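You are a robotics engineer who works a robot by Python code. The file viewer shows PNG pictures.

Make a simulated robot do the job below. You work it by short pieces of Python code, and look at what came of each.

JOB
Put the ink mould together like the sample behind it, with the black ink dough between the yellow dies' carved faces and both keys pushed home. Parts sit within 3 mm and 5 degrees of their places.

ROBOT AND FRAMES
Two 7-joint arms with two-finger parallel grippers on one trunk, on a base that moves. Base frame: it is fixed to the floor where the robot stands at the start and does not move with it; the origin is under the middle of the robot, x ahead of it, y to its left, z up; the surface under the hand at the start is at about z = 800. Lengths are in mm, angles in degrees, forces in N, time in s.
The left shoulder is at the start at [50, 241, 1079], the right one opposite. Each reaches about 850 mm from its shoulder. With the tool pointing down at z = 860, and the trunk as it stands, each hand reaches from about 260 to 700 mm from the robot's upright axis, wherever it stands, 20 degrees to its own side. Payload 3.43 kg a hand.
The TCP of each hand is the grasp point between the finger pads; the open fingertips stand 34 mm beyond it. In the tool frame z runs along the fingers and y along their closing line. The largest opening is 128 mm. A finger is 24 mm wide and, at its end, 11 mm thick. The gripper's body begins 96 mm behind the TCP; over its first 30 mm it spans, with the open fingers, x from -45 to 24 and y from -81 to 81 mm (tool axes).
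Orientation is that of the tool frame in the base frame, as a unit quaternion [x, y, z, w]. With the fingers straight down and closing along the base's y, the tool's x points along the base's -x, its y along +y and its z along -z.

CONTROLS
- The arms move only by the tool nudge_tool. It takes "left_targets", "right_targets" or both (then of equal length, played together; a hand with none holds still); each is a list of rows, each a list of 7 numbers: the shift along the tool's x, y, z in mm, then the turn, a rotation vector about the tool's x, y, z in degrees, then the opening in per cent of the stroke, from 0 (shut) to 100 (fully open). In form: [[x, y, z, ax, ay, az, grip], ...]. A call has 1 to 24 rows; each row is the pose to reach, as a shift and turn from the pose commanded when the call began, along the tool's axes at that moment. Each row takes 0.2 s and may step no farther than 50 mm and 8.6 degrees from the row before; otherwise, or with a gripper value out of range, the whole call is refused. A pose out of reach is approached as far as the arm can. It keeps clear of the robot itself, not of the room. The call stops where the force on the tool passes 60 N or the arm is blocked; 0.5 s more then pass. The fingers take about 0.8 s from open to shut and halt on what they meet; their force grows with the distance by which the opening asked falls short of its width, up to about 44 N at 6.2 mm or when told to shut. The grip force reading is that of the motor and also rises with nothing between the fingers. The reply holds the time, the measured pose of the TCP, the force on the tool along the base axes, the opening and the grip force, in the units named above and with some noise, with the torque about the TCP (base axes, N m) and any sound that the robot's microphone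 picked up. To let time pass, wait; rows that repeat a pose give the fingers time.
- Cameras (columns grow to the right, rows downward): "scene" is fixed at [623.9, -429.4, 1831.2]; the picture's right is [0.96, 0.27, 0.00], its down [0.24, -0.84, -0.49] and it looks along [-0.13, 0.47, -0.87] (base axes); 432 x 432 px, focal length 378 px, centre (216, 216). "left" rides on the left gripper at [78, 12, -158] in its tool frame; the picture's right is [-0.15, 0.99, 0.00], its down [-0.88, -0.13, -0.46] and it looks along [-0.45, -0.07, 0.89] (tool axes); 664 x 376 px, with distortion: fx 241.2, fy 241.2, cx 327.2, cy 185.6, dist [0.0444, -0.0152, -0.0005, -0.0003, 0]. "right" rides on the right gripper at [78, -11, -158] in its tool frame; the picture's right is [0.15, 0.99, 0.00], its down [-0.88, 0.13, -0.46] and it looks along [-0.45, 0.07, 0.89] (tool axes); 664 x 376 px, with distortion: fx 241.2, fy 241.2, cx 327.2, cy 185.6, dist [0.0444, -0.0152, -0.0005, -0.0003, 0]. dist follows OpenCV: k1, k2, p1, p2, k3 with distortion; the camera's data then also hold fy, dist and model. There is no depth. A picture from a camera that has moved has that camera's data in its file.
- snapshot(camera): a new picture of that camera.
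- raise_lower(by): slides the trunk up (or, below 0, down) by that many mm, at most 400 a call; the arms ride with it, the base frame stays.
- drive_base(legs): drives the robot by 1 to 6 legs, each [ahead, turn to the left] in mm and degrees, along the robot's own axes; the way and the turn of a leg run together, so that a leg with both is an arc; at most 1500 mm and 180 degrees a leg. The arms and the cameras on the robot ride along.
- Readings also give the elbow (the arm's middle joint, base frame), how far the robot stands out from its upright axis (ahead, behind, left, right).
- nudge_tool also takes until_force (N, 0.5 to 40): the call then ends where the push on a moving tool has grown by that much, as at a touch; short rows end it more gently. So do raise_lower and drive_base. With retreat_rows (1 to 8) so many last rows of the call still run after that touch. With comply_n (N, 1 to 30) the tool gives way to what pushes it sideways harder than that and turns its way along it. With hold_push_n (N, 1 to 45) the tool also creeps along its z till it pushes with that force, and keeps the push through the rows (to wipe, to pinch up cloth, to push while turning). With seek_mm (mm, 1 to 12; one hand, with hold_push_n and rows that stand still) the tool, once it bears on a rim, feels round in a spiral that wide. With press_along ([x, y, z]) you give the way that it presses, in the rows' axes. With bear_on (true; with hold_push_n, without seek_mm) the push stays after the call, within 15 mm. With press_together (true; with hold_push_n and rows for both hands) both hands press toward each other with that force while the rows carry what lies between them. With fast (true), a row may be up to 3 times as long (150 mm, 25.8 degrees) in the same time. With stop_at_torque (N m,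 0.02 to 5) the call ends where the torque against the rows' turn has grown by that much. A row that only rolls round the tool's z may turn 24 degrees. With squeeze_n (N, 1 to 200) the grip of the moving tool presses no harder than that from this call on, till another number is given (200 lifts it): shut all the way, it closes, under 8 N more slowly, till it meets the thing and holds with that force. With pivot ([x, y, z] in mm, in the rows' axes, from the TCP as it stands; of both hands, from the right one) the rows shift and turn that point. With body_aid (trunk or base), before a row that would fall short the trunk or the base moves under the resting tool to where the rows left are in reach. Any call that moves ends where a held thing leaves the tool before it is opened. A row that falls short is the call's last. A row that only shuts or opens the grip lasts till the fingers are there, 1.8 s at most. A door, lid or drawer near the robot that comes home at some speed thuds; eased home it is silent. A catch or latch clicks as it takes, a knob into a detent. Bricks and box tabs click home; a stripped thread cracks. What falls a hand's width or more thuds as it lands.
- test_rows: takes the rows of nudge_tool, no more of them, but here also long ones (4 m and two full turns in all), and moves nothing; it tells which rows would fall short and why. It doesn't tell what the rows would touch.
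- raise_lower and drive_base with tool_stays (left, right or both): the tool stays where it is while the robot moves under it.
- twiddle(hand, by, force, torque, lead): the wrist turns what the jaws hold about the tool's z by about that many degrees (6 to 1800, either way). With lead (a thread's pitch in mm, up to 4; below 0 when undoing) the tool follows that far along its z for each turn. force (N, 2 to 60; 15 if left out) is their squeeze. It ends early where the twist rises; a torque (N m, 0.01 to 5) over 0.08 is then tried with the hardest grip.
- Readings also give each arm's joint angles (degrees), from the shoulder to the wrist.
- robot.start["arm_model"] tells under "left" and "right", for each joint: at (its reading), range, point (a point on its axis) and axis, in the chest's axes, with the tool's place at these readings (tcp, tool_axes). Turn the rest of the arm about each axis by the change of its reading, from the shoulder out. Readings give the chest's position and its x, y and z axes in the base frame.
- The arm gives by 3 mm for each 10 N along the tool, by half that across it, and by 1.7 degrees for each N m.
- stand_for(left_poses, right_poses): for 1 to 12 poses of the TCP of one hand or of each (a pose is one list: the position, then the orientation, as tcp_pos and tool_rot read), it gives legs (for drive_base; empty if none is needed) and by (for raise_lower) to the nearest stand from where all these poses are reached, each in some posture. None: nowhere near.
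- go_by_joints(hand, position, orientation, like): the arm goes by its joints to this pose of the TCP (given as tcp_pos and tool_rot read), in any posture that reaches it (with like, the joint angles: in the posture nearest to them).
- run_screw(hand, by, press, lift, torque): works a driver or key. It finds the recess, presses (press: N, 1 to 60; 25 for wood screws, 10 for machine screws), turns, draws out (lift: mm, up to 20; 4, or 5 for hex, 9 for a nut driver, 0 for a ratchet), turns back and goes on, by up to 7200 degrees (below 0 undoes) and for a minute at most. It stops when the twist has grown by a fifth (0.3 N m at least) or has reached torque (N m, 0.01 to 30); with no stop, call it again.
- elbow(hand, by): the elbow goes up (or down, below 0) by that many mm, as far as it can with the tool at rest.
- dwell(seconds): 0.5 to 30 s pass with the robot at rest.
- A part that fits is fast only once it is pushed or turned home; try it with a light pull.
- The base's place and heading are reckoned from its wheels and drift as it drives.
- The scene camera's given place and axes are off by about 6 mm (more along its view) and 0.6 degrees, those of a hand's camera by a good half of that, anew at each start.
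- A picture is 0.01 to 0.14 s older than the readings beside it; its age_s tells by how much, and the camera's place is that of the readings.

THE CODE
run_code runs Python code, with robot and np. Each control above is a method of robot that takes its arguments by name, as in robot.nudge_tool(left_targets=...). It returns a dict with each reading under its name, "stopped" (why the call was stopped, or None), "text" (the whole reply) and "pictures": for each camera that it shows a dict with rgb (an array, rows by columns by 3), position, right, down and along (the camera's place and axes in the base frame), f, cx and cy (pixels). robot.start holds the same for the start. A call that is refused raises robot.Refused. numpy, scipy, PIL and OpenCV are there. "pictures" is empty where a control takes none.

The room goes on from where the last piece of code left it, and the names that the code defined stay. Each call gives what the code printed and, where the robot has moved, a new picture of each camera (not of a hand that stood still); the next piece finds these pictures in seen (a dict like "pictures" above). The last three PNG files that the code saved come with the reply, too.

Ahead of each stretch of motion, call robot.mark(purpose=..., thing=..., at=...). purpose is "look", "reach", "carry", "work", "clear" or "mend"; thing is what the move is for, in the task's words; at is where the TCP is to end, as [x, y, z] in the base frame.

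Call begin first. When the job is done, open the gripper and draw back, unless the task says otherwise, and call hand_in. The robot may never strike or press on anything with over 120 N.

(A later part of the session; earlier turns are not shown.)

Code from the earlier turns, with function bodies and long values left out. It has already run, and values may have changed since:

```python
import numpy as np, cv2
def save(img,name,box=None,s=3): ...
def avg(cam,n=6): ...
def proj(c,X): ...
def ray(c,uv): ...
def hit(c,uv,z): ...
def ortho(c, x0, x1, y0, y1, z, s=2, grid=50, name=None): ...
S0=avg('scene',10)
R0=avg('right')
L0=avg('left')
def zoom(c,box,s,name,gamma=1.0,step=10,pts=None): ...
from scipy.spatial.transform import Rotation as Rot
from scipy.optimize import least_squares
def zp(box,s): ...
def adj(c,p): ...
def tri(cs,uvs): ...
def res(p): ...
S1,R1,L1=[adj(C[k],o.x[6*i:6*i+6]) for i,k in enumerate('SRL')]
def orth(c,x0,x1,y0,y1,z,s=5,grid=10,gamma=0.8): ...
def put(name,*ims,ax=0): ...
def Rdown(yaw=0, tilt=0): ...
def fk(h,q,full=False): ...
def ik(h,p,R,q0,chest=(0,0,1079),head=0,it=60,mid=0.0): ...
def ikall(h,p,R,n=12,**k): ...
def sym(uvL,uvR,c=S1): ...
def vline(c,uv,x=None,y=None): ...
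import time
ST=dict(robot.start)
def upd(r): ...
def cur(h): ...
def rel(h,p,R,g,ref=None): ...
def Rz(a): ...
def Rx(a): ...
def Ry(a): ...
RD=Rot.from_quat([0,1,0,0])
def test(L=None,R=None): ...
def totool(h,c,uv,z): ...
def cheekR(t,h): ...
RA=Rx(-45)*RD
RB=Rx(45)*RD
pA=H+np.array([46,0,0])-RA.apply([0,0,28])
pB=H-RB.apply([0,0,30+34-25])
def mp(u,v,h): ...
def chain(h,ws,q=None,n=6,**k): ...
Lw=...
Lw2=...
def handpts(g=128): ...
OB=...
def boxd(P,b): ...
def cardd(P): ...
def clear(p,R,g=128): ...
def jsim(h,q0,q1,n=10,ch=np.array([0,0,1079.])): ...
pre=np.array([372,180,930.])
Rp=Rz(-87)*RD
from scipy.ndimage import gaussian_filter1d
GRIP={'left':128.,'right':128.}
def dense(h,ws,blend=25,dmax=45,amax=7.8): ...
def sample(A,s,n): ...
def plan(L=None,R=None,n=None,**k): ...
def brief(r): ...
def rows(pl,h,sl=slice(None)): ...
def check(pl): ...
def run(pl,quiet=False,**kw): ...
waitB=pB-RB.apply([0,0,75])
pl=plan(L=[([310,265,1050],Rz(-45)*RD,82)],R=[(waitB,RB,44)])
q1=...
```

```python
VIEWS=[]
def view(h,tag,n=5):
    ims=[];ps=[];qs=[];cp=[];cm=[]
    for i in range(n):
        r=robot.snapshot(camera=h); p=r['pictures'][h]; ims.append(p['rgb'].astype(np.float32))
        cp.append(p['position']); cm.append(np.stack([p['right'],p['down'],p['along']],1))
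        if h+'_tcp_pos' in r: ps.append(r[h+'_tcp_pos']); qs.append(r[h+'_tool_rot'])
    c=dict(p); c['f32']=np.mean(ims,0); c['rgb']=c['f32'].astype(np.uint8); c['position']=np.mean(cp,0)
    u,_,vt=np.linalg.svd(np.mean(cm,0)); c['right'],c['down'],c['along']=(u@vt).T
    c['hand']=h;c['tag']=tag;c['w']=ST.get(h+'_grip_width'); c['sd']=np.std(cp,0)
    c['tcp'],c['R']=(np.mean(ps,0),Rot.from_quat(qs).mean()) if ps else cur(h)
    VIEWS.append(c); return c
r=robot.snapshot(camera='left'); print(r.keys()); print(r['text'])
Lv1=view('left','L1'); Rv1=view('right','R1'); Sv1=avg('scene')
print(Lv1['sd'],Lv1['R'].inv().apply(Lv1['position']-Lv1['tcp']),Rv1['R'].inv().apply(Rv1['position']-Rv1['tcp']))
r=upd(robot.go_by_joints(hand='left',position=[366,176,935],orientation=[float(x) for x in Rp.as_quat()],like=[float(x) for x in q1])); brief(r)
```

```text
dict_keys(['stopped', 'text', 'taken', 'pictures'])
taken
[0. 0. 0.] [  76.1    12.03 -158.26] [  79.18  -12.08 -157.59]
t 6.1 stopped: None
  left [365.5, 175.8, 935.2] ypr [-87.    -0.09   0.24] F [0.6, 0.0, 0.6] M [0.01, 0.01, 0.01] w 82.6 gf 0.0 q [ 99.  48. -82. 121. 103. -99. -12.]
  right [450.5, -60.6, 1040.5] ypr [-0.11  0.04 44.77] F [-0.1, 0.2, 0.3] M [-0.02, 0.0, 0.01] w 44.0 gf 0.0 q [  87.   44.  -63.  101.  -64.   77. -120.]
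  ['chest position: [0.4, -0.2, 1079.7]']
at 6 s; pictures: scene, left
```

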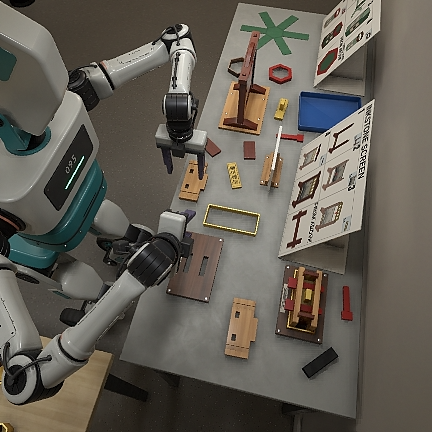

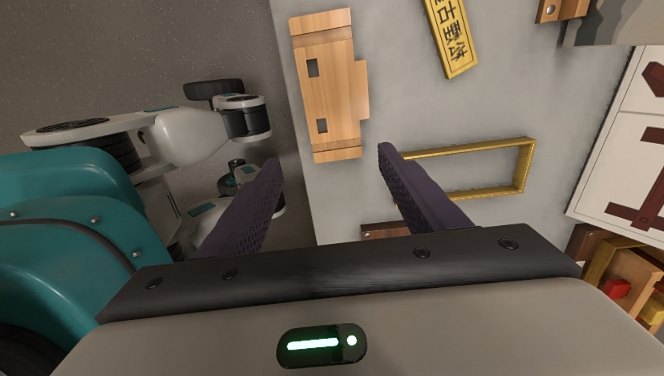

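```python
src=r'''
import itertools
from scipy.ndimage import map_coordinates
# shapes: grid coordinates (from sizes) and which cells are filled
def sh_cheek(d):  # l,t,h ; grooves on +t
    xs=[-d['L'],-d['g1'],-d['g0'],-d['k1'],-d['T'],-d['k0'],d['k0'],d['T'],d['k1'],d['g0'],d['g1'],d['L']]
    return xs,[-d['t'],d['t']-d['gd'],d['t']],[-d['Th'],0,d['h0'],d['h1'],d['H']]
def oc_cheek():
    o=np.ones((11,2,4),bool); o[:4,:,0]=0;o[7:,:,0]=0; o[[1,9],1,:]=0; o[[3,4,6,7],:,2]=0; return o
def sh_base(d):
    return [-d['W'],-d['s1'],-d['s0'],d['s0'],d['s1'],d['W']],[-d['L'],-d['sl'],d['sl'],d['L']],[-d['H'],0]
def oc_base():
    o=np.ones((5,3,1),bool); o[[1,3],1,0]=0; return o
def sh_box(d): return [-d['a'],d['a']],[-d['b'],d['b']],[0,d['H']]
def oc_box(): return np.ones((1,1,1),bool)
def sh_hoop(d): return [-d['a'],-d['ai'],d['ai'],d['a']],[-d['b'],-d['bi'],d['bi'],d['b']],[0,d['H']]
def oc_hoop():
    o=np.ones((3,3,1),bool); o[1,1,0]=0; return o
def sh_udie(d): return [-d['a'],-d['ha'],d['ha'],d['a']],[-d['b'],-d['hb'],d['hb'],d['b']],[0,d['H'],d['HH']]
def oc_udie():
    o=np.zeros((3,3,2),bool); o[:,:,0]=1;o[1,1,1]=1; return o
def sh_key(d): return [-d['hl'],0,d['L']],[-d['hw'],-d['w'],d['w'],d['hw']],[0,d['H'],d['HH']]
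def oc_key():
    o=np.zeros((2,3,2),bool); o[0]=1;o[1,1,0]=1; return o
SH={'cheek':(sh_cheek,oc_cheek()),'base':(sh_base,oc_base()),'end':(sh_box,oc_box()),'ldie':(sh_box,oc_box()),'dough':(sh_box,oc_box()),'hoop':(sh_hoop,oc_hoop()),'udie':(sh_udie,oc_udie()),'key':(sh_key,oc_key())}
def edges_of(o):
    p=np.pad(o,1); E=[]
    for ax in range(3):
        b,c=[k for k in range(3) if k!=ax]
        for j in range(o.shape[b]+1):
            for k in range(o.shape[c]+1):
                run_=None
                for i in range(o.shape[ax]+1):
                    f=False
                    if i<o.shape[ax]:
                        n=0
                        for dj in(0,1):
                            for dk in(0,1):
                                ix=[0,0,0];ix[ax]=i+1;ix[b]=j+dj;ix[c]=k+dk;n+=p[tuple(ix)]
                        f=n in(1,3)
                    if f and run_ is None: run_=i
                    if not f and run_ is not None:
                        A=[0,0,0];B=[0,0,0];A[ax]=run_;B[ax]=i;A[b]=B[b]=j;A[c]=B[c]=k;E.append((A,B));run_=None
    return np.array(E)
EDG={k:edges_of(v[1]) for k,v in SH.items()}
def segs(kind,d):
    C=[np.array(c,float) for c in SH[kind][0](d)]; E=EDG[kind]
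    return np.stack([C[k][E[:,:,k]] for k in range(3)],-1)
def boxes(kind,d):
    C=[np.array(c,float) for c in SH[kind][0](d)]; I=np.argwhere(SH[kind][1])
    return np.stack([C[k][I[:,k]] for k in range(3)],1),np.stack([C[k][I[:,k]+1] for k in range(3)],1)
def blocked(o,P,lo,hi,eps=0.25):
    D=P-o; L=np.linalg.norm(D,axis=1); D=D/L[:,None]; D=np.where(np.abs(D)<1e-9,1e-9,D)
    t1=(lo[None]-o)/D[:,None];t2=(hi[None]-o)/D[:,None]
    a=np.minimum(t1,t2).max(2);b=np.minimum(np.maximum(t1,t2).min(2),L[:,None])
    return np.clip(b-np.maximum(a,0),0,None).sum(1)>eps
def handboxes(w,m=2.5):
    g=w/2; lo=[];hi=[]
    for (z0,z1,t) in[(0,34,12),(-96,0,21)]:
        lo+=[[-12-m,g-m,z0],[-12-m,-g-t-m,z0]];hi+=[[12+m,g+t+m,z1+m],[12+m,-g+m,z1+m]]
    lo.append([-45,-84,-170]);hi.append([25,84,-94])
    return np.array(lo,float),np.array(hi,float)
def camadj(c,p):
    M=np.stack([c['right'],c['down'],c['along']],1); u,_,vt=np.linalg.svd(M);M=u@vt
    q=dict(c); q['position']=c['position']+M@p[:3]; q['right'],q['down'],q['along']=(M@Rot.from_rotvec(np.radians(p[3:6])).as_matrix()).T; return q
def cal(c): return camadj(c,CAL[c['hand']])
def visible_pts(c,kind,d,pose,occ=(),step=2.5,hands=()):
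    p,R=pose; S=segs(kind,d); ei=[];tt=[]
    W=S@R.as_matrix().T+p
    front=((W-c['position'])@c['along']).min(1)>25
    U=proj(c,W)
    for i in range(len(S)):
        if not front[i]: continue
        Lp=np.linalg.norm(U[i,1]-U[i,0])
        if not np.isfinite(Lp) or Lp<3 or Lp>1500: continue
        n=max(1,int((Lp-3)/step)); t=(1.5+(np.arange(n)+.5)/n*(Lp-3))/Lp; ei+=[i]*n;tt+=list(t)
    if not ei: return None
    ei=np.array(ei);tt=np.array(tt); P=W[ei,0]+(W[ei,1]-W[ei,0])*tt[:,None]
    uv=proj(c,P); Hh,Ww=c['rgb'].shape[:2]; Dv=P-c['position']
    ok=(uv[:,0]>4)&(uv[:,0]<Ww-5)&(uv[:,1]>4)&(uv[:,1]<Hh-5)&((Dv@c['along'])/np.linalg.norm(Dv,axis=1)>0.52)
    for k2,d2,(p2,R2) in [(kind,d,pose)]+list(occ):
        ok&=~blocked(R2.inv().apply(c['position']-p2),R2.inv().apply(P-p2),*boxes(k2,d2))
    hs=list(hands)+([(c['tcp'],c['R'],c['w'])] if c['hand']!='scene' else [])
    for tp,tR,w in hs: ok&=~blocked(tR.inv().apply(c['position']-tp),tR.inv().apply(P-tp),*handboxes(w))
    ei,tt,P,uv=ei[ok],tt[ok],P[ok],uv[ok]
    if len(ei)==0: return None
    T=proj(c,P+(W[ei,1]-W[ei,0])*1e-3)-uv; T/=np.linalg.norm(T,axis=1,keepdims=True)
    return ei,tt,uv,T
def measure(c,vp,rng=2.5,thr=5,sep=2.2,others=None):
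    ei,tt,uv,T=vp; N=np.c_[-T[:,1],T[:,0]]
    uo,To,eo=uv,T,ei
    if others is not None and len(others[0]): uo=np.r_[uv,others[0]];To=np.r_[T,others[1]];eo=np.r_[ei,np.full(len(others[0]),-1)]
    D=uo[None]-uv[:,None]; dn=(D*N[:,None]).sum(2); dt=np.abs((D*T[:,None]).sum(2)); par=np.abs(T@To.T)>0.9
    near=(dt<2)&par&(ei[:,None]!=eo[None]); 
    up=np.where(near&(dn>0),dn,99).min(1); dw=np.where(near&(dn<=0),-dn,99).min(1)
    s=np.arange(-rng-1,rng+1.01,0.125)
    if 'lin' not in c: c['lin']=c['f32']
    prof=0
    for a in(-1,0,1):
        X=uv[:,None]+s[None,:,None]*N[:,None]+a*T[:,None]
        prof=prof+np.stack([map_coordinates(c['lin'][...,k],[X[...,1],X[...,0]],order=1,mode='nearest') for k in range(3)],-1)/3
    g=np.linalg.norm(gaussian_filter1d(prof,4.5,axis=1,order=1)*8,axis=2)
    pk=(g[:,1:-1]>=g[:,:-2])&(g[:,1:-1]>g[:,2:]); sm=s[1:-1]
    sc_=np.where(pk&(np.abs(sm)<=rng)&(sm<up[:,None]/2)&(-sm<dw[:,None]/2),g[:,1:-1]*np.exp(-0.5*(sm/rng)**2),0)
    j=sc_.argmax(1); I=np.arange(len(j)); good=(sc_[I,j]>thr)&(np.minimum(up,dw)>sep)
    return ei[good],tt[good],(uv+N*sm[j][:,None])[good],N[good]
def objpose(o,x=None):
    x=np.zeros(6) if x is None else x
    return o['p']+x[:3],Rot.from_rotvec(np.radians(x[3:]))*o['R']
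def fit(pairs,free,dims=(),cams=(),rngs=(3,2,1.5,1.2),ztab=False,sig=0.3,show=True,thr=5,occ=None,hands=None,prior=None):
    # pairs: [(view,[object names])]; free: {name:'xyzabc'}; dims: [(kind,key)]; cams: hands whose mounts are refined
    global ZT
    idx=[(n,'xyzabc'.index(a)) for n,f in free.items() for a in f]
    for rg in rngs:
        Ms=[]
        for c,ns in pairs:
            cc=cal(c); vps={}
            for n in ns:
                o=OBJ[n]; oc=[(OBJ[m]['kind'],DIM[OBJ[m]['kind']],objpose(OBJ[m])) for m in list(ns)+list(occ or []) if m!=n]
                vp=visible_pts(cc,o['kind'],DIM[o['kind']],objpose(o),oc,hands=hands or c.get('others',()))
                if vp is not None: vps[n]=vp
            for n,vp in vps.items():
                ot=[v for m,v in vps.items() if m!=n]
                m=measure(cc,vp,rg,thr,others=(np.concatenate([v[2] for v in ot]),np.concatenate([v[3] for v in ot])) if ot else None)
                if len(m[0]): Ms.append((c,n,m))
        def unpack(x):
            X={n:np.zeros(6) for n in OBJ}
            for (n,a),v in zip(idx,x): X[n][a]=v
            k=len(idx); D={a:dict(b) for a,b in DIM.items()}
            for (a,b),v in zip(dims,x[k:]): D[a][b]+=v
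            k+=len(dims); Cc={h:CAL[h]+(x[k+6*cams.index(h):k+6*cams.index(h)+6] if h in cams else 0) for h in CAL}
            if ztab:
                for n in OBJ:
                    if OBJ[n].get('table'): X[n][2]+=x[-1]
            return X,D,Cc
        def f(x,parts=False):
            X,D,Cc=unpack(x); r=[]; cache={}
            for c,n,(ei,tt,uv,N) in Ms:
                if id(c) not in cache: cache[id(c)]=camadj(c,Cc[c['hand']])
                o=OBJ[n]; S=segs(o['kind'],D[o['kind']]); p,R=objpose(o,X[n])
                P=(S[ei,0]+(S[ei,1]-S[ei,0])*tt[:,None])@R.as_matrix().T+p
                r.append(((proj(cache[id(c)],P)-uv)*N).sum(1)/sig*(0.6 if c['hand']=='scene' else 1))
            if parts: return r
            for h in cams: r.append(Cc[h]/np.array([5,5,7,.5,.5,.5] if h=='scene' else [2.5,2.5,2.5,.3,.3,.3])*1.0)
            r.append(x[:len(idx)+len(dims)]/(prior or 8))
            return np.concatenate(r)
        nx=len(idx)+len(dims)+6*len(cams)+bool(ztab)
        o_=least_squares(f,np.zeros(nx),loss='cauchy',f_scale=1.5 if rg<=2 else 3,max_nfev=25)
        X,D,Cc=unpack(o_.x); rr=f(o_.x,True)
        for n in OBJ: OBJ[n]['p'],OBJ[n]['R']=objpose(OBJ[n],X[n])
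        DIM.update(D); CAL.update(Cc)
        if ztab: ZT+=o_.x[-1]
    if show:
        print(' '.join('%s/%s:%d,%.2f'%(c['tag'],n,len(r),np.median(np.abs(r))*sig) for (c,n,m),r in zip(Ms,rr)))
        try: sd=np.sqrt(np.diag(np.linalg.inv(o_.jac.T@o_.jac)))
        except Exception: sd=np.zeros(nx)
        for n in free: print(n,OBJ[n]['p'],'ypr',(OBJ[n]['R']*OBJ[n].get('R0',Rot.identity()).inv()).as_euler('ZYX',degrees=True),'sd',np.array([s for (m,a),s in zip(idx,sd) if m==n]))
        for k in sorted({a for a,b in dims}): print(k,{a:round(float(b),2) for a,b in DIM[k].items()})
        for i,h in enumerate(cams): print(h,CAL[h],'sd',sd[len(idx)+len(dims)+6*i:][:6])
        if ztab: print('table',ZT)
    return Ms
def overlay(c,ns,name,box=None,s=None,gamma=0.8,occ=(),dots=True):
    cc=cal(c); pts=[]
    for n in ns:
        o=OBJ[n]; oc=[(OBJ[m]['kind'],DIM[OBJ[m]['kind']],objpose(OBJ[m])) for m in list(ns)+list(occ) if m!=n]
        vp=visible_pts(cc,o['kind'],DIM[o['kind']],objpose(o),oc,step=3)
        if vp is not None: pts.append(vp[2])
    pts=np.concatenate(pts)
    if box is None: box=[int(v) for v in np.r_[pts.min(0)-12,pts.max(0)+12]]
    s=s or min(1300/(box[2]-box[0]),1000/(box[3]-box[1]),9)
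    return zoom(c,box,s,name,gamma,step=20 if s<5 else 10,pts=pts if dots else None)
'''
exec(src)
Lv2=view('left','L2')
for c,h,t in((L0,'left','L0'),(R0,'right','R0')):
    c['hand']=h;c['tag']=t;c['w']=128;c['tcp']=np.array(robot.start[h+'_tcp_pos']);c['R']=Rot.from_quat(robot.start[h+'_tool_rot'])
S0['hand']='scene';S0['tag']='S0'
def todelta(c0,c1):
    M0_=np.stack([c0['right'],c0['down'],c0['along']],1);M1=np.stack([c1['right'],c1['down'],c1['along']],1)
    return np.r_[M0_.T@(c1['position']-c0['position']),np.degrees(Rot.from_matrix(M0_.T@M1).as_rotvec())]
CAL={'scene':todelta(S0,S1),'left':todelta(L0,L1),'right':todelta(R0,R1)}
ZT=798.5
DIM={'cheek':dict(L=75,g1=60,g0=50,k1=38.3,T=30,k0=21.7,t=7,gd=4,Th=12,h0=39,h1=50,H=60),'base':dict(W=60,s1=30.7,s0=15.3,L=98,sl=31,H=16),
 'end':dict(a=36.5,b=19,H=8),'ldie':dict(a=49.5,b=15.5,H=8),'dough':dict(a=48.7,b=13.7,H=10),'hoop':dict(a=36,ai=31,b=81.5,bi=76.5,H=15),
 'udie':dict(a=15,ha=7,b=49.5,hb=14,H=10,HH=46),'key':dict(hl=21,L=70,hw=15,w=8,H=9,HH=12)}
LIE=cheekR([0,0,1],[-1,0,0])
def ob(kind,p,yaw,R0_=Rot.identity(),table=True): return dict(kind=kind,p=np.array(p,float),R=Rz(yaw)*R0_,R0=R0_,table=table)
OBJ={'base':ob('base',[461.8,-62.7,ZT+16],2.2),'c1':ob('cheek',[399.6,220.4,ZT+7],2.9,LIE),'c2':ob('cheek',[657,-197.8,ZT+7],3.9,LIE),
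 'hoop':ob('hoop',[525.8,108,ZT],92.5),'e1':ob('end',[384.2,366.7,ZT],-36.5),'e2':ob('end',[517.4,390.2,ZT],-75.1),'ldie':ob('ldie',[492,274.2,ZT],-65)}
al=list(OBJ)
overlay(Lv2,al,'a.png'); overlay(Rv1,al,'b.png'); overlay(Lv1,al,'c.png')
```

```text
at 6 s; pictures: a.png, b.png, c.png
```

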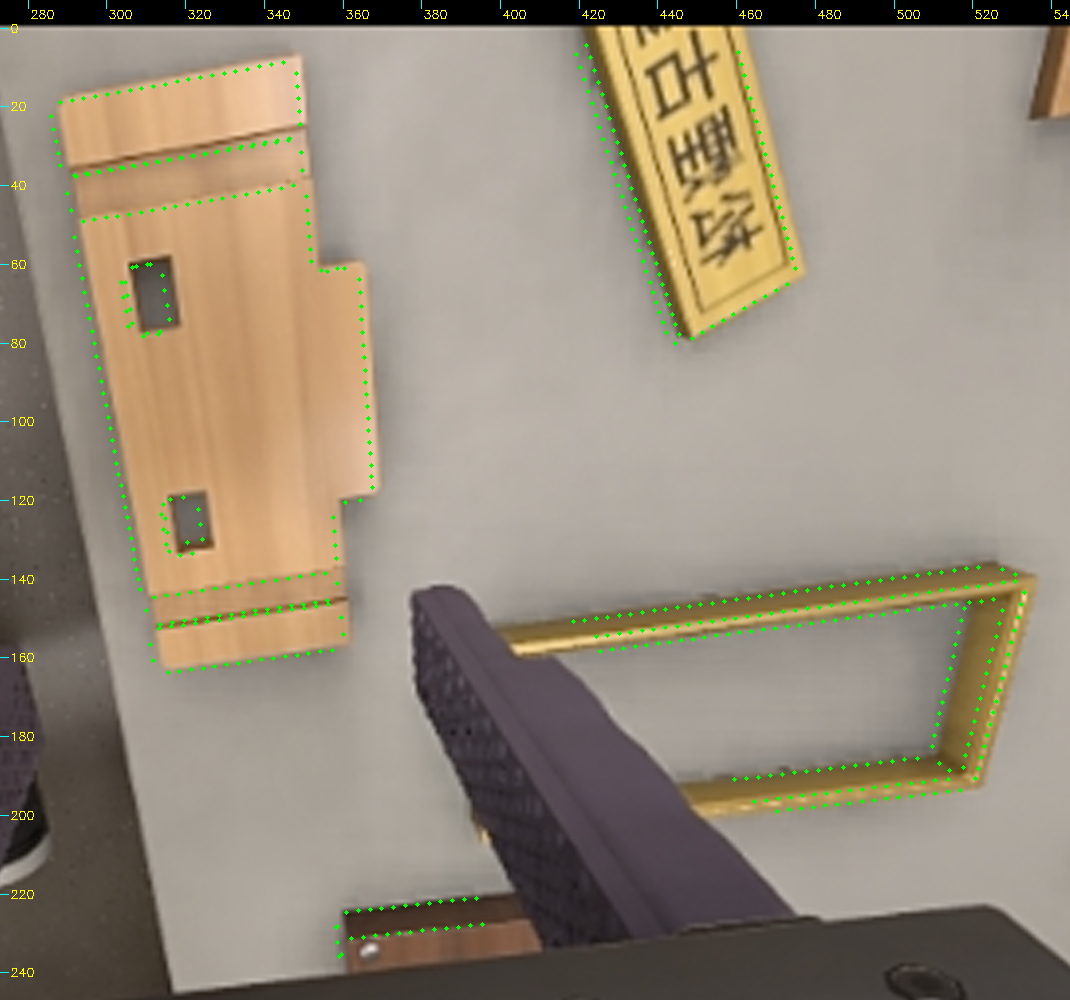

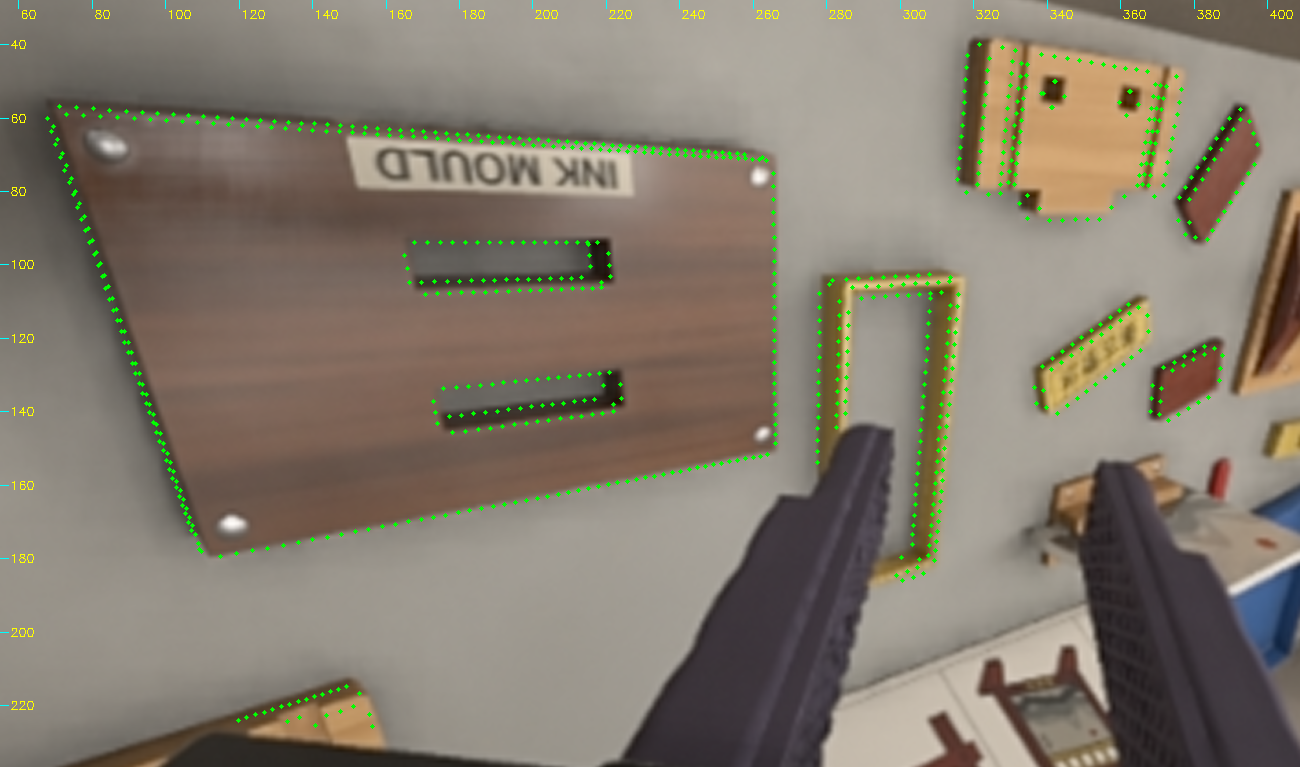

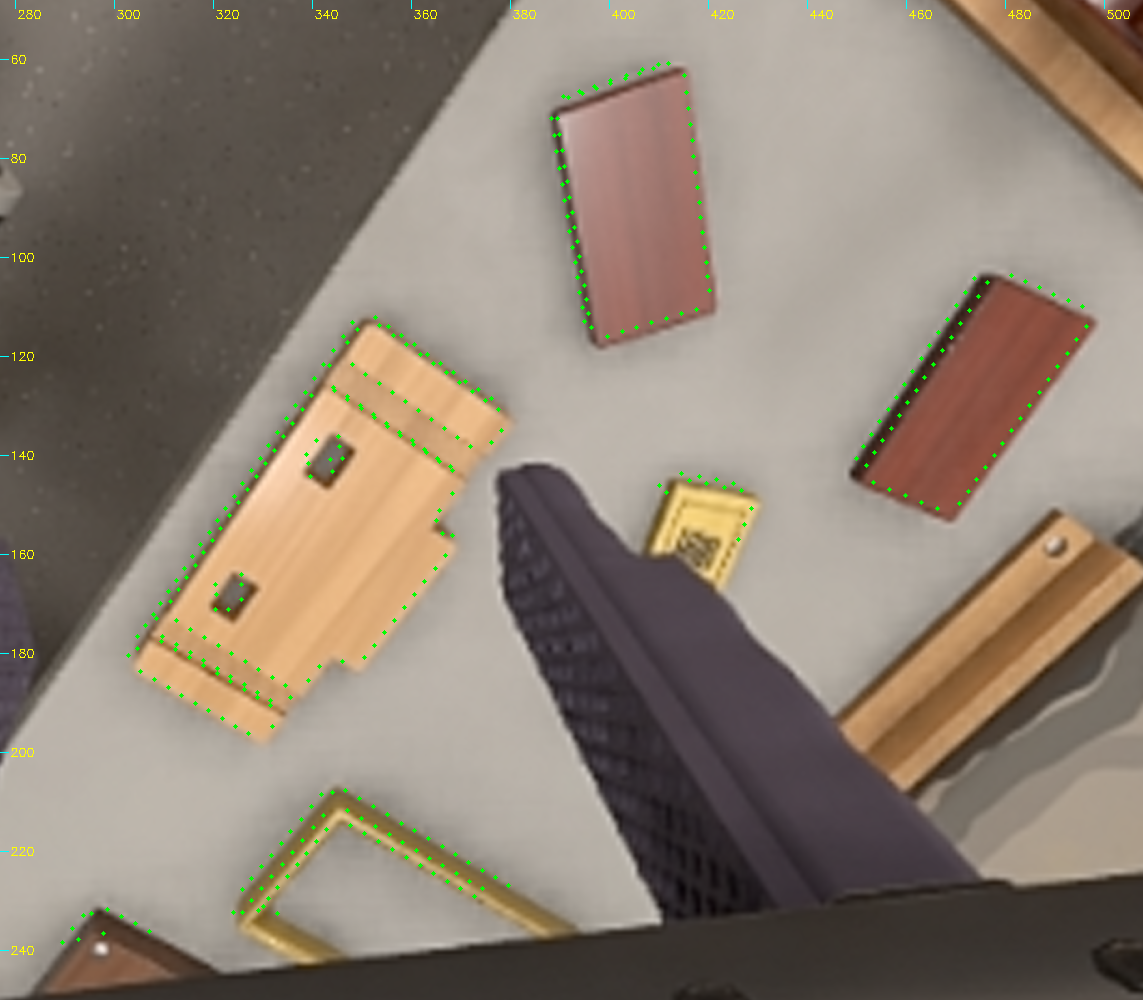

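```python
t0=time.time()
prs=[(c,al) for c in (S0,L0,R0,Lv1,Rv1,Lv2)]
fr={n:'xyc' for n in al}
_=fit(prs,fr,cams=['scene','left','right'],ztab=True,rngs=(3,2),show=False)
dm=[(k,a) for k in('cheek','base','end','ldie','hoop') for a in DIM[k]]
fr={n:'xyc' for n in al}; fr.update(base='xyzc',c1='xyzc',c2='xyzc')
_=fit(prs,fr,dims=dm,cams=['scene','left','right'],ztab=True,rngs=(2,1.5,1.2))
print(time.time()-t0)
overlay(Lv2,al,'a.png'); overlay(Rv1,al,'b.png')
```

```text
S0/base:56,0.12 S0/c1:39,0.08 S0/c2:58,0.08 S0/hoop:38,0.05 S0/e1:8,0.05 S0/e2:8,0.12 S0/ldie:10,0.41 L0/base:173,0.09 L0/c1:111,0.09 L0/c2:84,0.08 L0/hoop:38,0.15 L0/e1:24,0.15 L0/e2:20,0.28 L0/ldie:15,0.23 R0/base:134,0.09 R0/c1:75,0.10 R0/c2:33,0.12 R0/hoop:25,0.17 R0/e1:55,0.07 R0/e2:32,0.16 R0/ldie:14,0.86 L1/c1:69,0.15 L1/hoop:18,0.05 L1/e1:26,0.20 L1/e2:71,0.08 L1/ldie:5,0.28 R1/base:217,0.09 R1/c1:92,0.10 R1/c2:25,0.10 R1/hoop:72,0.20 R1/e1:46,0.08 R1/e2:31,0.18 R1/ldie:40,0.60 L2/base:15,0.18 L2/c1:202,0.08 L2/hoop:199,0.10 L2/ldie:97,0.15
base [464.86 -58.67 818.03] ypr [2.73 0.   0.  ] sd [0.47 0.24 0.18 0.06]
c1 [400.04 220.94 807.57] ypr [3.58 0.   0.  ] sd [0.23 0.15 0.15 0.06]
c2 [ 658.54 -189.88  806.16] ypr [4.79 0.   0.  ] sd [0.72 0.33 0.31 0.13]
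hoop [525.95 111.37 799.8 ] ypr [92.75  0.    0.  ] sd [0.42 0.2  0.07]
e1 [384.7  366.31 799.8 ] ypr [-35.63   0.     0.  ] sd [0.2  0.24 0.2 ]
e2 [516.44 389.79 799.8 ] ypr [-75.11   0.     0.  ] sd [0.27 0.36 0.21]
ldie [489.39 273.95 799.8 ] ypr [-65.26   0.     0.  ] sd [0.26 0.23 0.13]
base {'W': 59.68, 's1': 30.3, 's0': 15.48, 'L': 96.76, 'sl': 30.49, 'H': 17.15}
cheek {'L': 74.71, 'g1': 60.85, 'g0': 49.57, 'k1': 38.37, 'T': 29.82, 'k0': 21.65, 't': 6.71, 'gd': 3.89, 'Th': 12.06, 'h0': 37.72, 'h1': 48.64, 'H': 59.48}
end {'a': 36.77, 'b': 19.2, 'H': 9.52}
hoop {'a': 35.04, 'ai': 32.07, 'b': 80.61, 'bi': 76.81, 'H': 17.88}
ldie {'a': 48.95, 'b': 15.34, 'H': 10.19}
scene [-0.16 -1.05  8.11 -0.59  0.38  0.05] sd [3.64 3.04 1.61 0.15 0.18 0.11]
left [-2.47  4.45 -1.01  0.49  0.2  -0.42] sd [0.24 0.44 0.19 0.06 0.03 0.04]
right [ 1.76  2.49  7.45  0.03  0.55 -0.5 ] sd [0.54 0.44 0.19 0.03 0.05 0.04]
table 799.7996445107246
30.864516258239746
at 6 s; pictures: a.png, b.png
```

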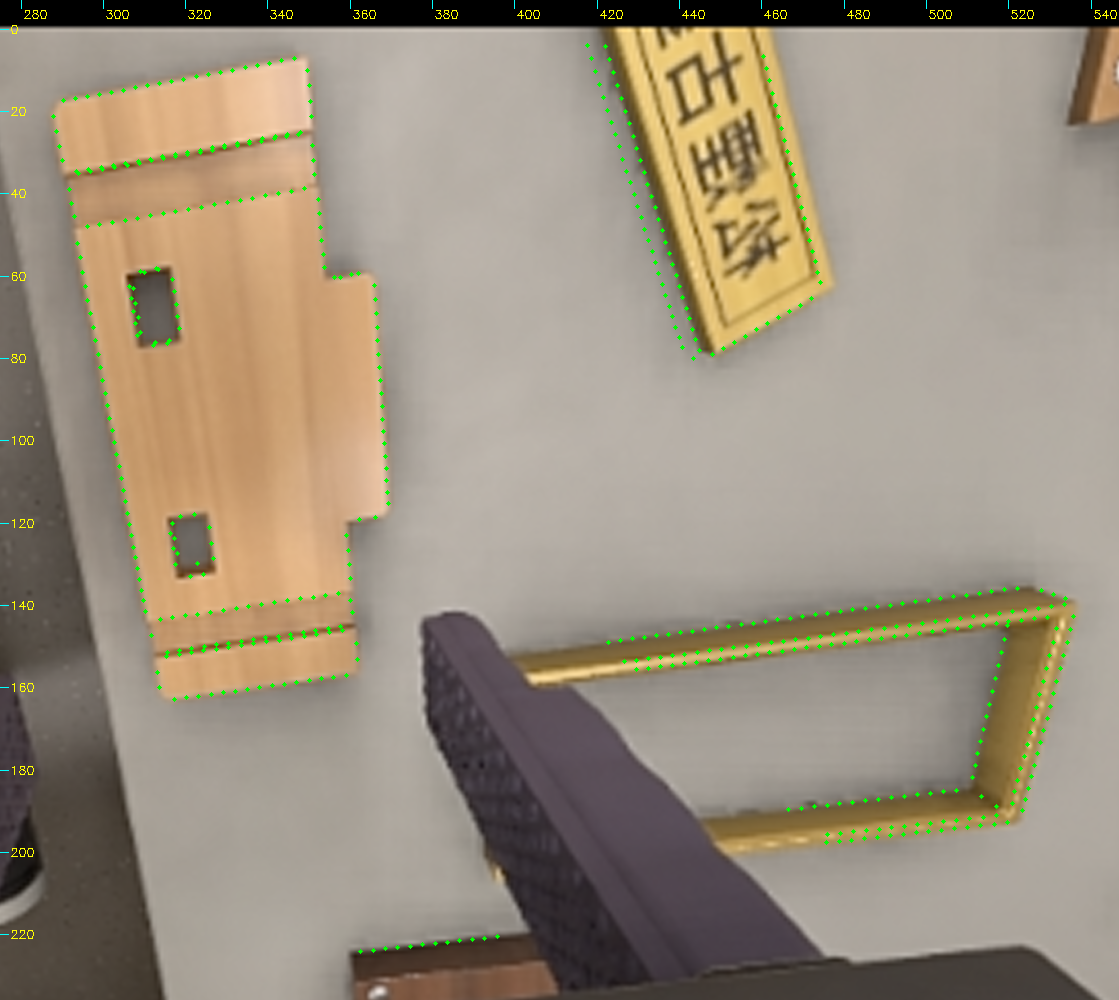

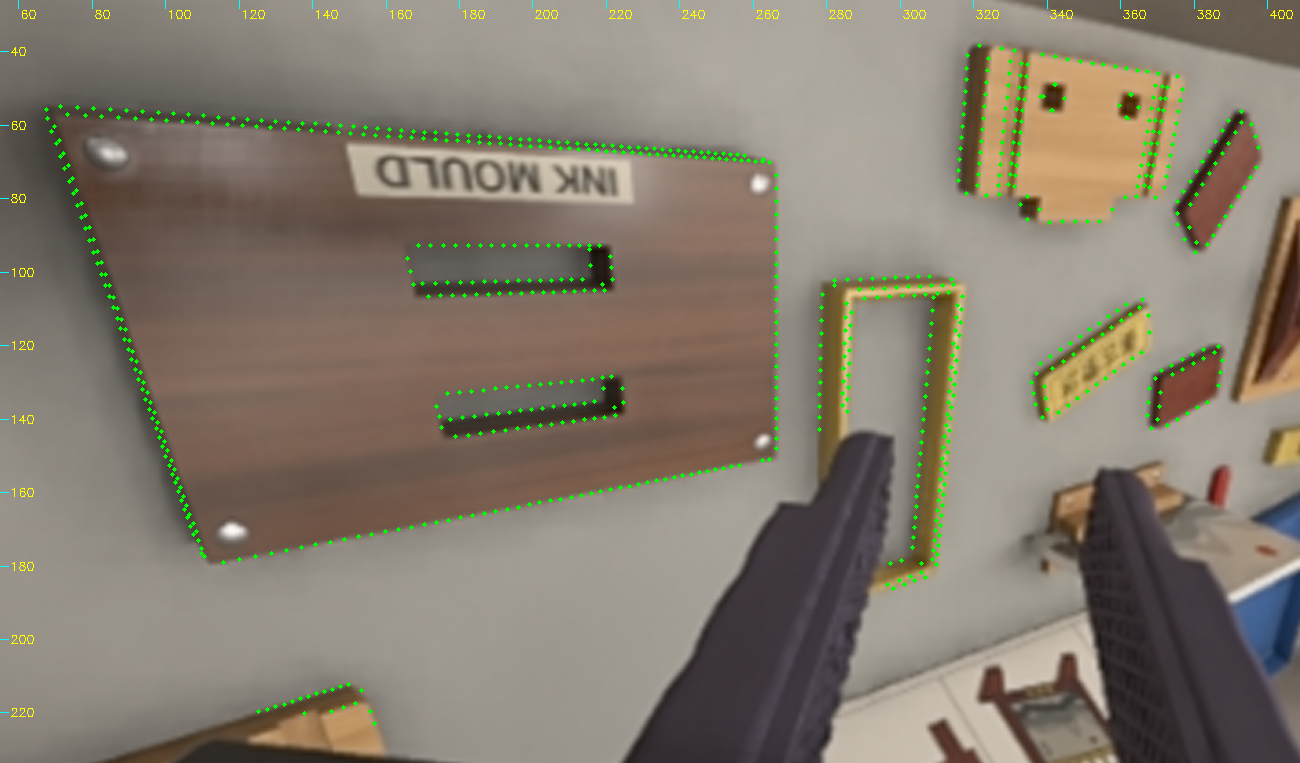

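```python
def mount(c):
    M=np.stack([c['right'],c['down'],c['along']],1)
    return c['R'].inv().apply(c['position']-c['tcp']),np.degrees((c['R'].inv()*Rot.from_matrix(M)).as_rotvec())
for c in (L0,Lv1,Lv2,R0,Rv1): print(c['tag'],*mount(c))
print(robot.start['left_tool_rot'],ST['left_tool_rot'])
ims=[]
for c in (L0,Lv2,R0,Rv1):
    cc=cal(c); w=c['w']; row=[]
    for s in(-1,1):
        P=np.array([[x,s*w/2,34] for x in np.arange(-12,12.1,2)]+[[x,s*w/2,z] for x in(-12,12) for z in np.arange(-30,34,4)])
        uv=proj(cc,c['R'].apply(P)+c['tcp']); m=proj(cc,c['R'].apply([0,s*w/2,24])+c['tcp'])
        row.append(zoom(c,(int(m[0])-35,int(m[1])-30,int(m[0])+35,int(m[1])+30),6,'t.png',0.6,pts=uv))
    ims.append(np.concatenate(row,1))
put('a.png',*ims)
import os; os.remove('t.png')
```

```text
L0 [  78.59   12.76 -158.04] [-20.13 -23.2   96.45]
L1 [  76.1    12.03 -158.26] [-20.08 -23.23  96.28]
L2 [  77.69   11.76 -157.57] [-19.99 -23.22  96.3 ]
R0 [  77.5   -11.28 -158.32] [-22.34 -19.32  79.92]
R1 [  79.18  -12.08 -157.59] [-22.36 -19.26  80.03]
[-0.001, 1.0, 0.0, -0.001] [0.688, 0.725, 0.001, 0.002]
at 6 s; pictures: a.png
```

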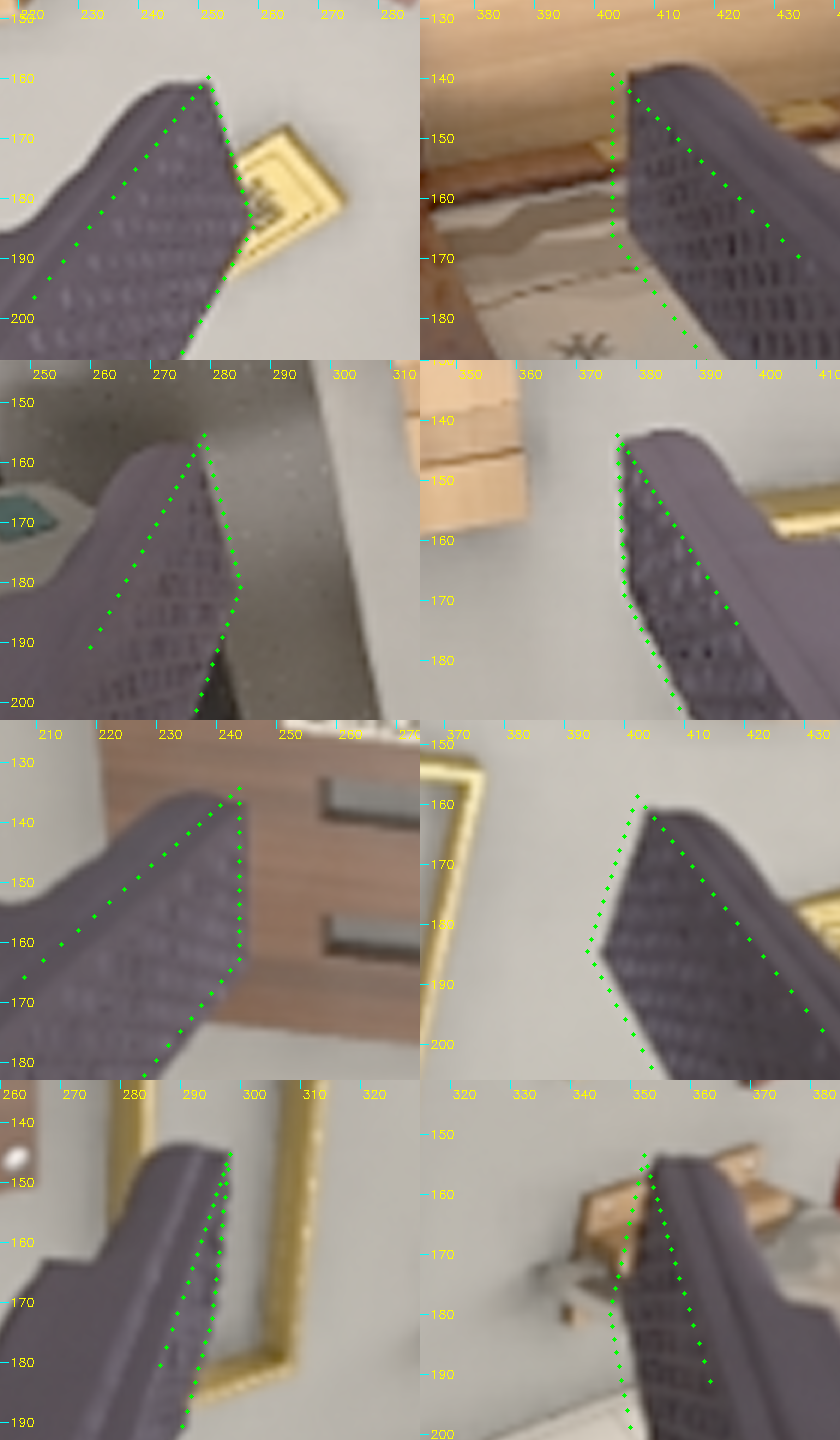

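```python
MS={'left':[],'right':[]}
def addmount(r):
    for h,p in r.get('pictures',{}).items():
        if h in MS and h+'_tcp_pos' in r:
            R=Rot.from_quat(r[h+'_tool_rot']); MS[h].append((R.inv().apply(p['position']-r[h+'_tcp_pos']),R.inv()*Rot.from_matrix(np.stack([p['right'],p['down'],p['along']],1))))
addmount(robot.start)
def upd(r):
    for k,v in r.items():
        if k!='pictures': ST[k]=v
    addmount(r); return r
def lp(n,v): o=OBJ[n]; return o['p']+o['R'].apply(v)
def yawof(n): o=OBJ[n]; return (o['R']*o['R0'].inv()).as_euler('ZYX',degrees=True)[0]
def grip(h,g,n=1,**kw):
    r=upd(robot.nudge_tool(**{h+'_targets':[[0,0,0,0,0,0,float(g)/1.28]]*n},**kw)); GRIP[h]=g; brief(r); return r
g=lp('c1',[46,0,29.8]); g[2]=836.5; Rg=Rz(yawof('c1')-90)*RD; print(g)
pl=plan(L=[(g+[0,0,40],Rg,82),(g,Rg,82)],n=4)
if check(pl):
    robot.mark(purpose='reach',thing='first side board of the ink mould',at=[float(v) for v in g])
    r=run(pl); print(r['pictures'].keys())
    Lv3=view('left','L3')
    overlay(Lv3,['c1'],'a.png')
```

```text
[373.18 173.17 836.5 ]
left 4 rows; nearest ('panel', 151) lowest 802
every row is in reach
t 7.4 stopped: None
  left [373.7, 175.0, 835.7] ypr [-86.51   0.08  -0.08] F [-0.5, -0.2, 0.3] M [0.01, 0.01, 0.04] w 82.6 gf 0.3 q [ 90.  48. -91. 122.  90. -89. -12.]
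  right [450.4, -60.6, 1041.0] ypr [-0.11  0.04 44.77] F [-0.3, -0.7, -0.7] M [-0.01, -0.03, 0.01] w 44.0 gf 0.1 q [  88.   44.  -63.  100.  -64.   77. -120.]
  ["left joints allow a turn about the tool's z of: [160.0, -180.0]", 'chest position: [0.2, -0.9, 1075.2]']
dict_keys([])
at 7 s; pictures: scene, left, a.png
```

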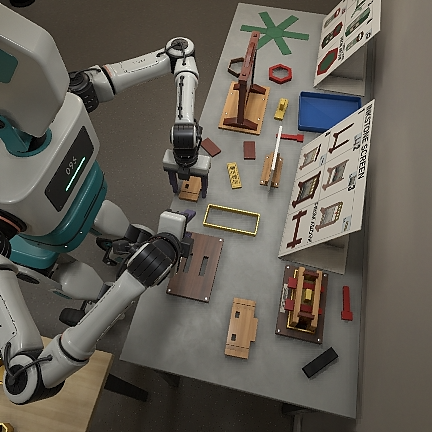

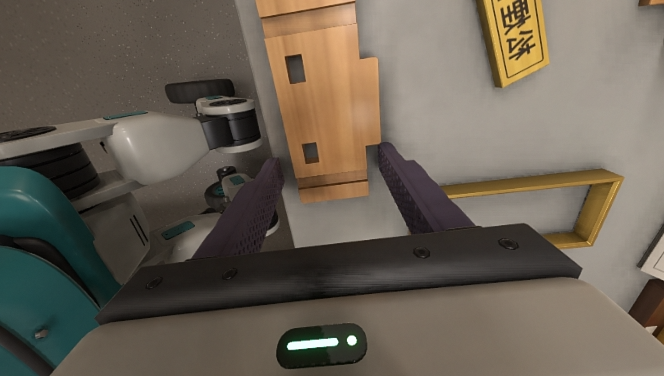

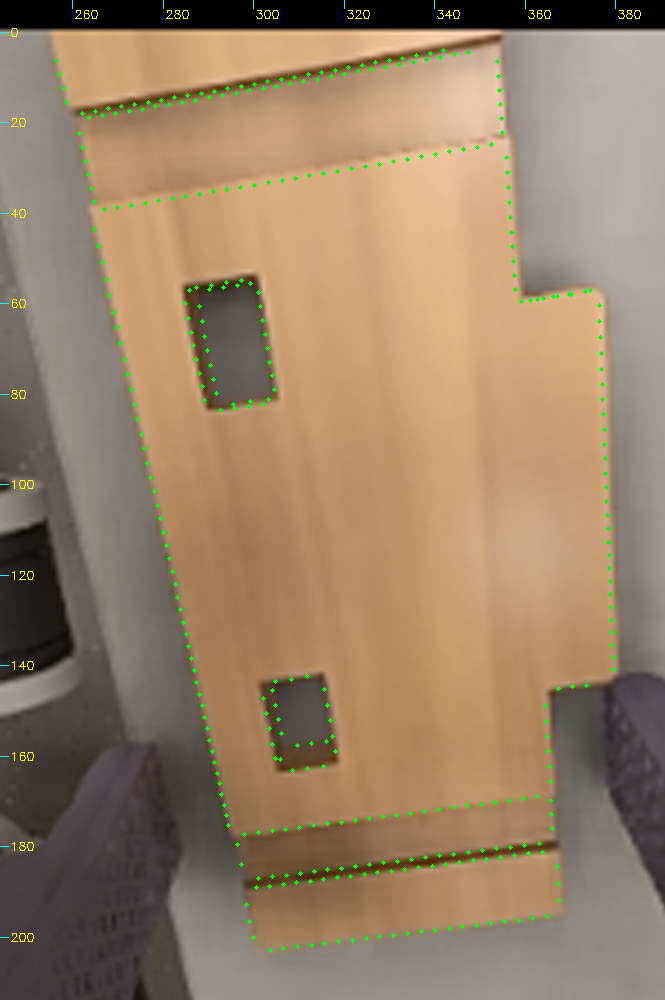

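```python
print(L0['position'],robot.start['pictures']['left']['position'],R0['position'],robot.start['pictures']['right']['position'])
print(Lv3['position'],seen['left']['position'],Lv3['sd'],mount(Lv3))
robot.mark(purpose='reach',thing='first side board of the ink mould',at=[float(v) for v in g])
r=grip('left',40)
Lv4=view('left','L4')
overlay(Lv4,['c1'],'a.png')
```

```text
[ 303.6  452.  1209.7] [ 303.6  452.  1209.7] [ 294.1   15.6 1273.4] [ 294.1   15.6 1273.4]
[380.6 253.4 995.5] [380.6 253.4 995.5] [0. 0. 0.] (array([  78.07,   11.44, -159.7 ]), array([-20.03, -23.31,  96.34]))
t 8.4 stopped: None
  left [373.7, 175.0, 835.6] ypr [-86.51   0.08  -0.08] F [-1.2, -0.4, -0.6] M [0.02, -0.03, 0.01] w 59.5 gf 44.2 q [ 90.  48. -91. 122.  90. -89. -12.]
  right [450.5, -60.6, 1040.9] ypr [-0.11  0.04 44.77] F [0.2, 0.8, -0.1] M [-0.03, -0.01, 0.0] w 44.0 gf 0.0 q [  88.   44.  -63.  100.  -64.   77. -120.]
  ["left joints allow a turn about the tool's z of: [160.0, -180.0]", 'chest position: [0.2, -0.9, 1075.2]']
at 8 s; pictures: scene, left, a.png
```

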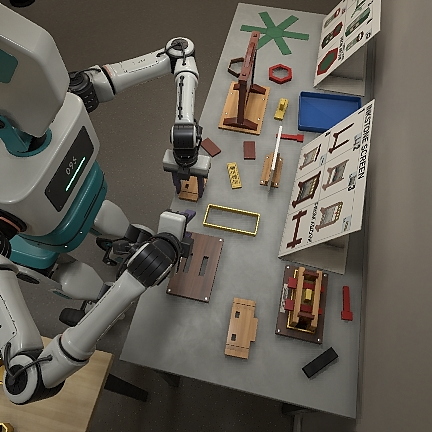

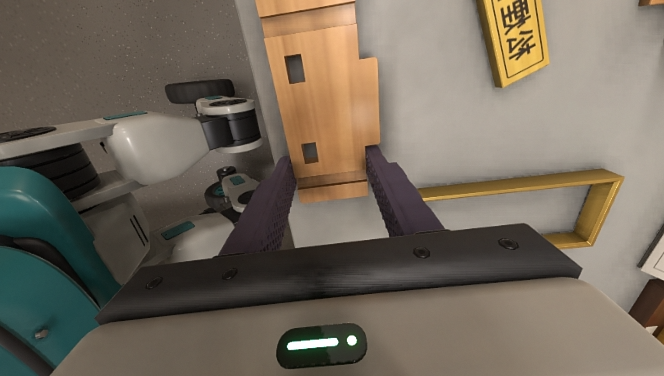

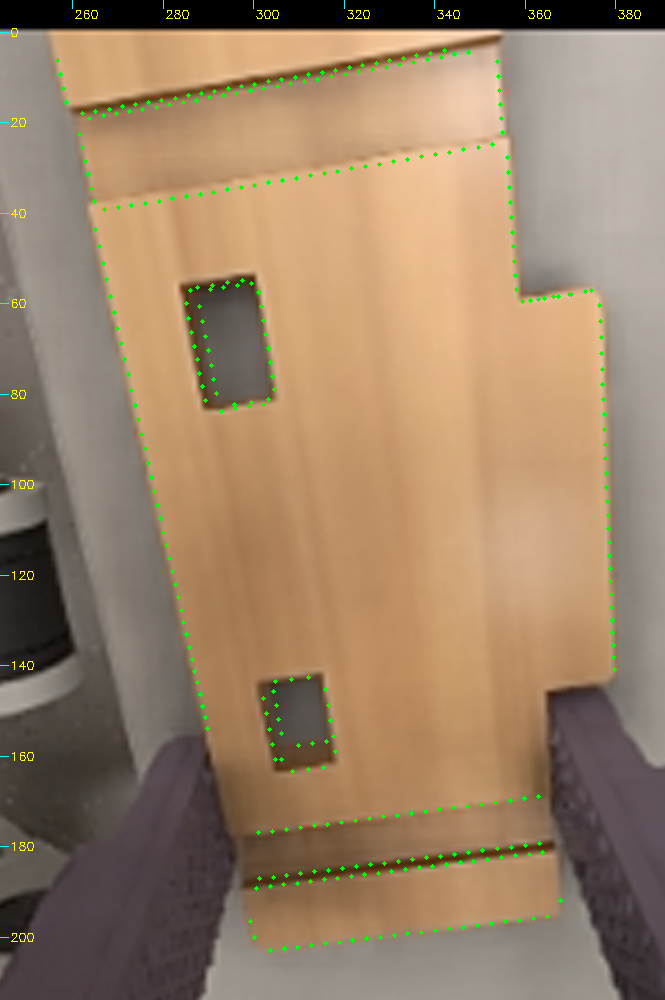

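```python
MOUNT={'left':(np.array([78,12,-158.]),Rot.concatenate([Rot.from_rotvec(np.radians(mount(c)[1])) for c in(L0,Lv1,Lv2,Lv3)]).mean()),
       'right':(np.array([78,-11.3,-158.]),Rot.concatenate([Rot.from_rotvec(np.radians(mount(c)[1])) for c in(R0,Rv1)]).mean())}
def tcp_from(c,h):
    M=np.stack([c['right'],c['down'],c['along']],1); R=Rot.from_matrix(M)*MOUNT[h][1].inv()
    return c['position']-R.apply(MOUNT[h][0]),R
_cache={}
def cur(h):
    key=(h,ST['time'])
    if key not in _cache: _cache[key]=tcp_from(robot.snapshot(camera=h)['pictures'][h],h)
    return _cache[key]
def ypr(R): return (R*RD.inv()).as_euler('ZYX',degrees=True)
RD_LOG=[]
def view(h,tag,n=5):
    ims=[]
    for i in range(n):
        p=robot.snapshot(camera=h)['pictures'][h]; ims.append(p['rgb'].astype(np.float32))
    c=dict(p); c['f32']=np.mean(ims[1:],0); c['rgb']=c['f32'].astype(np.uint8); c['hand']=h;c['tag']=tag
    if h!='scene':
        c['w']=ST[h+'_grip_width']; c['tcp'],c['R']=tcp_from(c,h); _cache[(h,ST['time'])]=(c['tcp'],c['R'])
        RD_LOG.append((h,c['R'].inv().apply(np.array(ST[h+'_tcp_pos'])-c['tcp']),np.degrees((c['R'].inv()*Rot.from_quat(ST[h+'_tool_rot'])).as_rotvec())))
        o='left' if h=='right' else 'right'; c['others']=[cur(o)+(ST[o+'_grip_width'],)]
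    VIEWS.append(c); return c
for c in (L0,Lv1,Lv2,Lv3,Lv4,R0,Rv1): c['tcp'],c['R']=tcp_from(c,c['hand'])
OBJ['ldie']['p'][:2]+=[1.8,0.8]; DIM['ldie'].update(H=10,b=15)
prs=[(c,al) for c in (S0,L0,R0,Lv1,Rv1,Lv2,Lv3)]
_=fit(prs,fr,dims=dm,cams=['scene','left','right'],ztab=True,rngs=(2,1.5,1.2))
import copy
C1_0=copy.deepcopy(OBJ['c1'])
_=fit([(Lv4,['c1'])],{'c1':'xyzabc'},rngs=(2,1.2))
def inhand(h,n,c=None):
    p,R=(c['tcp'],c['R']) if c else cur(h); o=OBJ[n]; return R.inv().apply(o['p']-p),R.inv()*o['R']
IH=inhand('left','c1',Lv4); print(IH[0],IH[1].as_matrix().round(4).tolist(),cur('left')[0],ypr(cur('left')[1]))
overlay(Lv3,['ldie','hoop'],'a.png')
```

```text
S0/base:55,0.12 S0/c1:39,0.09 S0/c2:58,0.09 S0/hoop:39,0.04 S0/e1:8,0.05 S0/e2:8,0.08 S0/ldie:10,0.41 L0/base:173,0.17 L0/c1:111,0.14 L0/c2:85,0.10 L0/hoop:40,0.19 L0/e1:24,0.13 L0/e2:20,0.17 L0/ldie:12,0.44 R0/base:134,0.09 R0/c1:75,0.17 R0/c2:39,0.20 R0/hoop:26,0.16 R0/e1:55,0.09 R0/e2:38,0.06 R0/ldie:21,0.37 L1/c1:71,0.22 L1/hoop:23,0.12 L1/e1:27,0.08 L1/e2:70,0.10 L1/ldie:4,0.34 R1/base:213,0.08 R1/c1:93,0.16 R1/c2:34,0.13 R1/hoop:71,0.32 R1/e1:45,0.22 R1/e2:31,0.18 R1/ldie:48,0.43 L2/base:16,0.06 L2/c1:202,0.14 L2/hoop:188,0.13 L2/ldie:100,0.28 L3/c1:297,0.09 L3/hoop:202,0.15 L3/ldie:118,0.15
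base [461.66 -56.61 819.57] ypr [2.5 0.  0. ] sd [0.31 0.2  0.17 0.05]
c1 [398.38 220.97 809.96] ypr [3.41 0.   0.  ] sd [0.15 0.12 0.15 0.04]
c2 [ 654.05 -187.77  806.84] ypr [4.47 0.   0.  ] sd [0.51 0.28 0.25 0.13]
hoop [522.79 111.83 802.31] ypr [92.43  0.    0.  ] sd [0.24 0.18 0.05]
e1 [383.47 365.15 802.31] ypr [-35.87   0.     0.  ] sd [0.16 0.18 0.19]
e2 [514.27 387.99 802.31] ypr [-75.41   0.     0.  ] sd [0.17 0.27 0.19]
ldie [488.43 273.88 802.31] ypr [-65.34   0.     0.  ] sd [0.16 0.2  0.08]
base {'W': 59.27, 's1': 30.08, 's0': 15.38, 'L': 95.92, 'sl': 30.26, 'H': 16.91}
cheek {'L': 74.11, 'g1': 60.18, 'g0': 49.35, 'k1': 38.06, 'T': 29.63, 'k0': 21.46, 't': 6.63, 'gd': 3.85, 'Th': 12.01, 'h0': 37.43, 'h1': 48.73, 'H': 59.23}
end {'a': 36.49, 'b': 18.92, 'H': 9.83}
hoop {'a': 34.61, 'ai': 31.8, 'b': 80.1, 'bi': 76.21, 'H': 18.14}
ldie {'a': 48.63, 'b': 13.66, 'H': 10.91}
scene [-2.12 -2.35 14.29 -0.54  0.36  0.24] sd [3.9  3.15 1.5  0.15 0.19 0.12]
left [-4.62  5.8  -0.73  0.69  0.23 -0.2 ] sd [0.15 0.19 0.18 0.02 0.02 0.03]
right [ 3.33 -0.61  8.14 -0.1   0.54 -0.26] sd [0.53 0.31 0.19 0.03 0.05 0.03]
table 802.3076521481656
L4/c1:268,0.08
c1 [397.94 220.91 810.08] ypr [3.14 0.31 0.28] sd [0.02 0.03 0.13 0.11 0.21 0.03]
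[44.3  27.87 27.32] [[-1.0, -0.0032, 0.0055], [-0.0055, 0.0032, -1.0], [0.0032, -1.0, -0.0032]] [372.85 174.97 837.39] [-86.55   0.1   -0.13]
at 8 s; pictures: a.png
```

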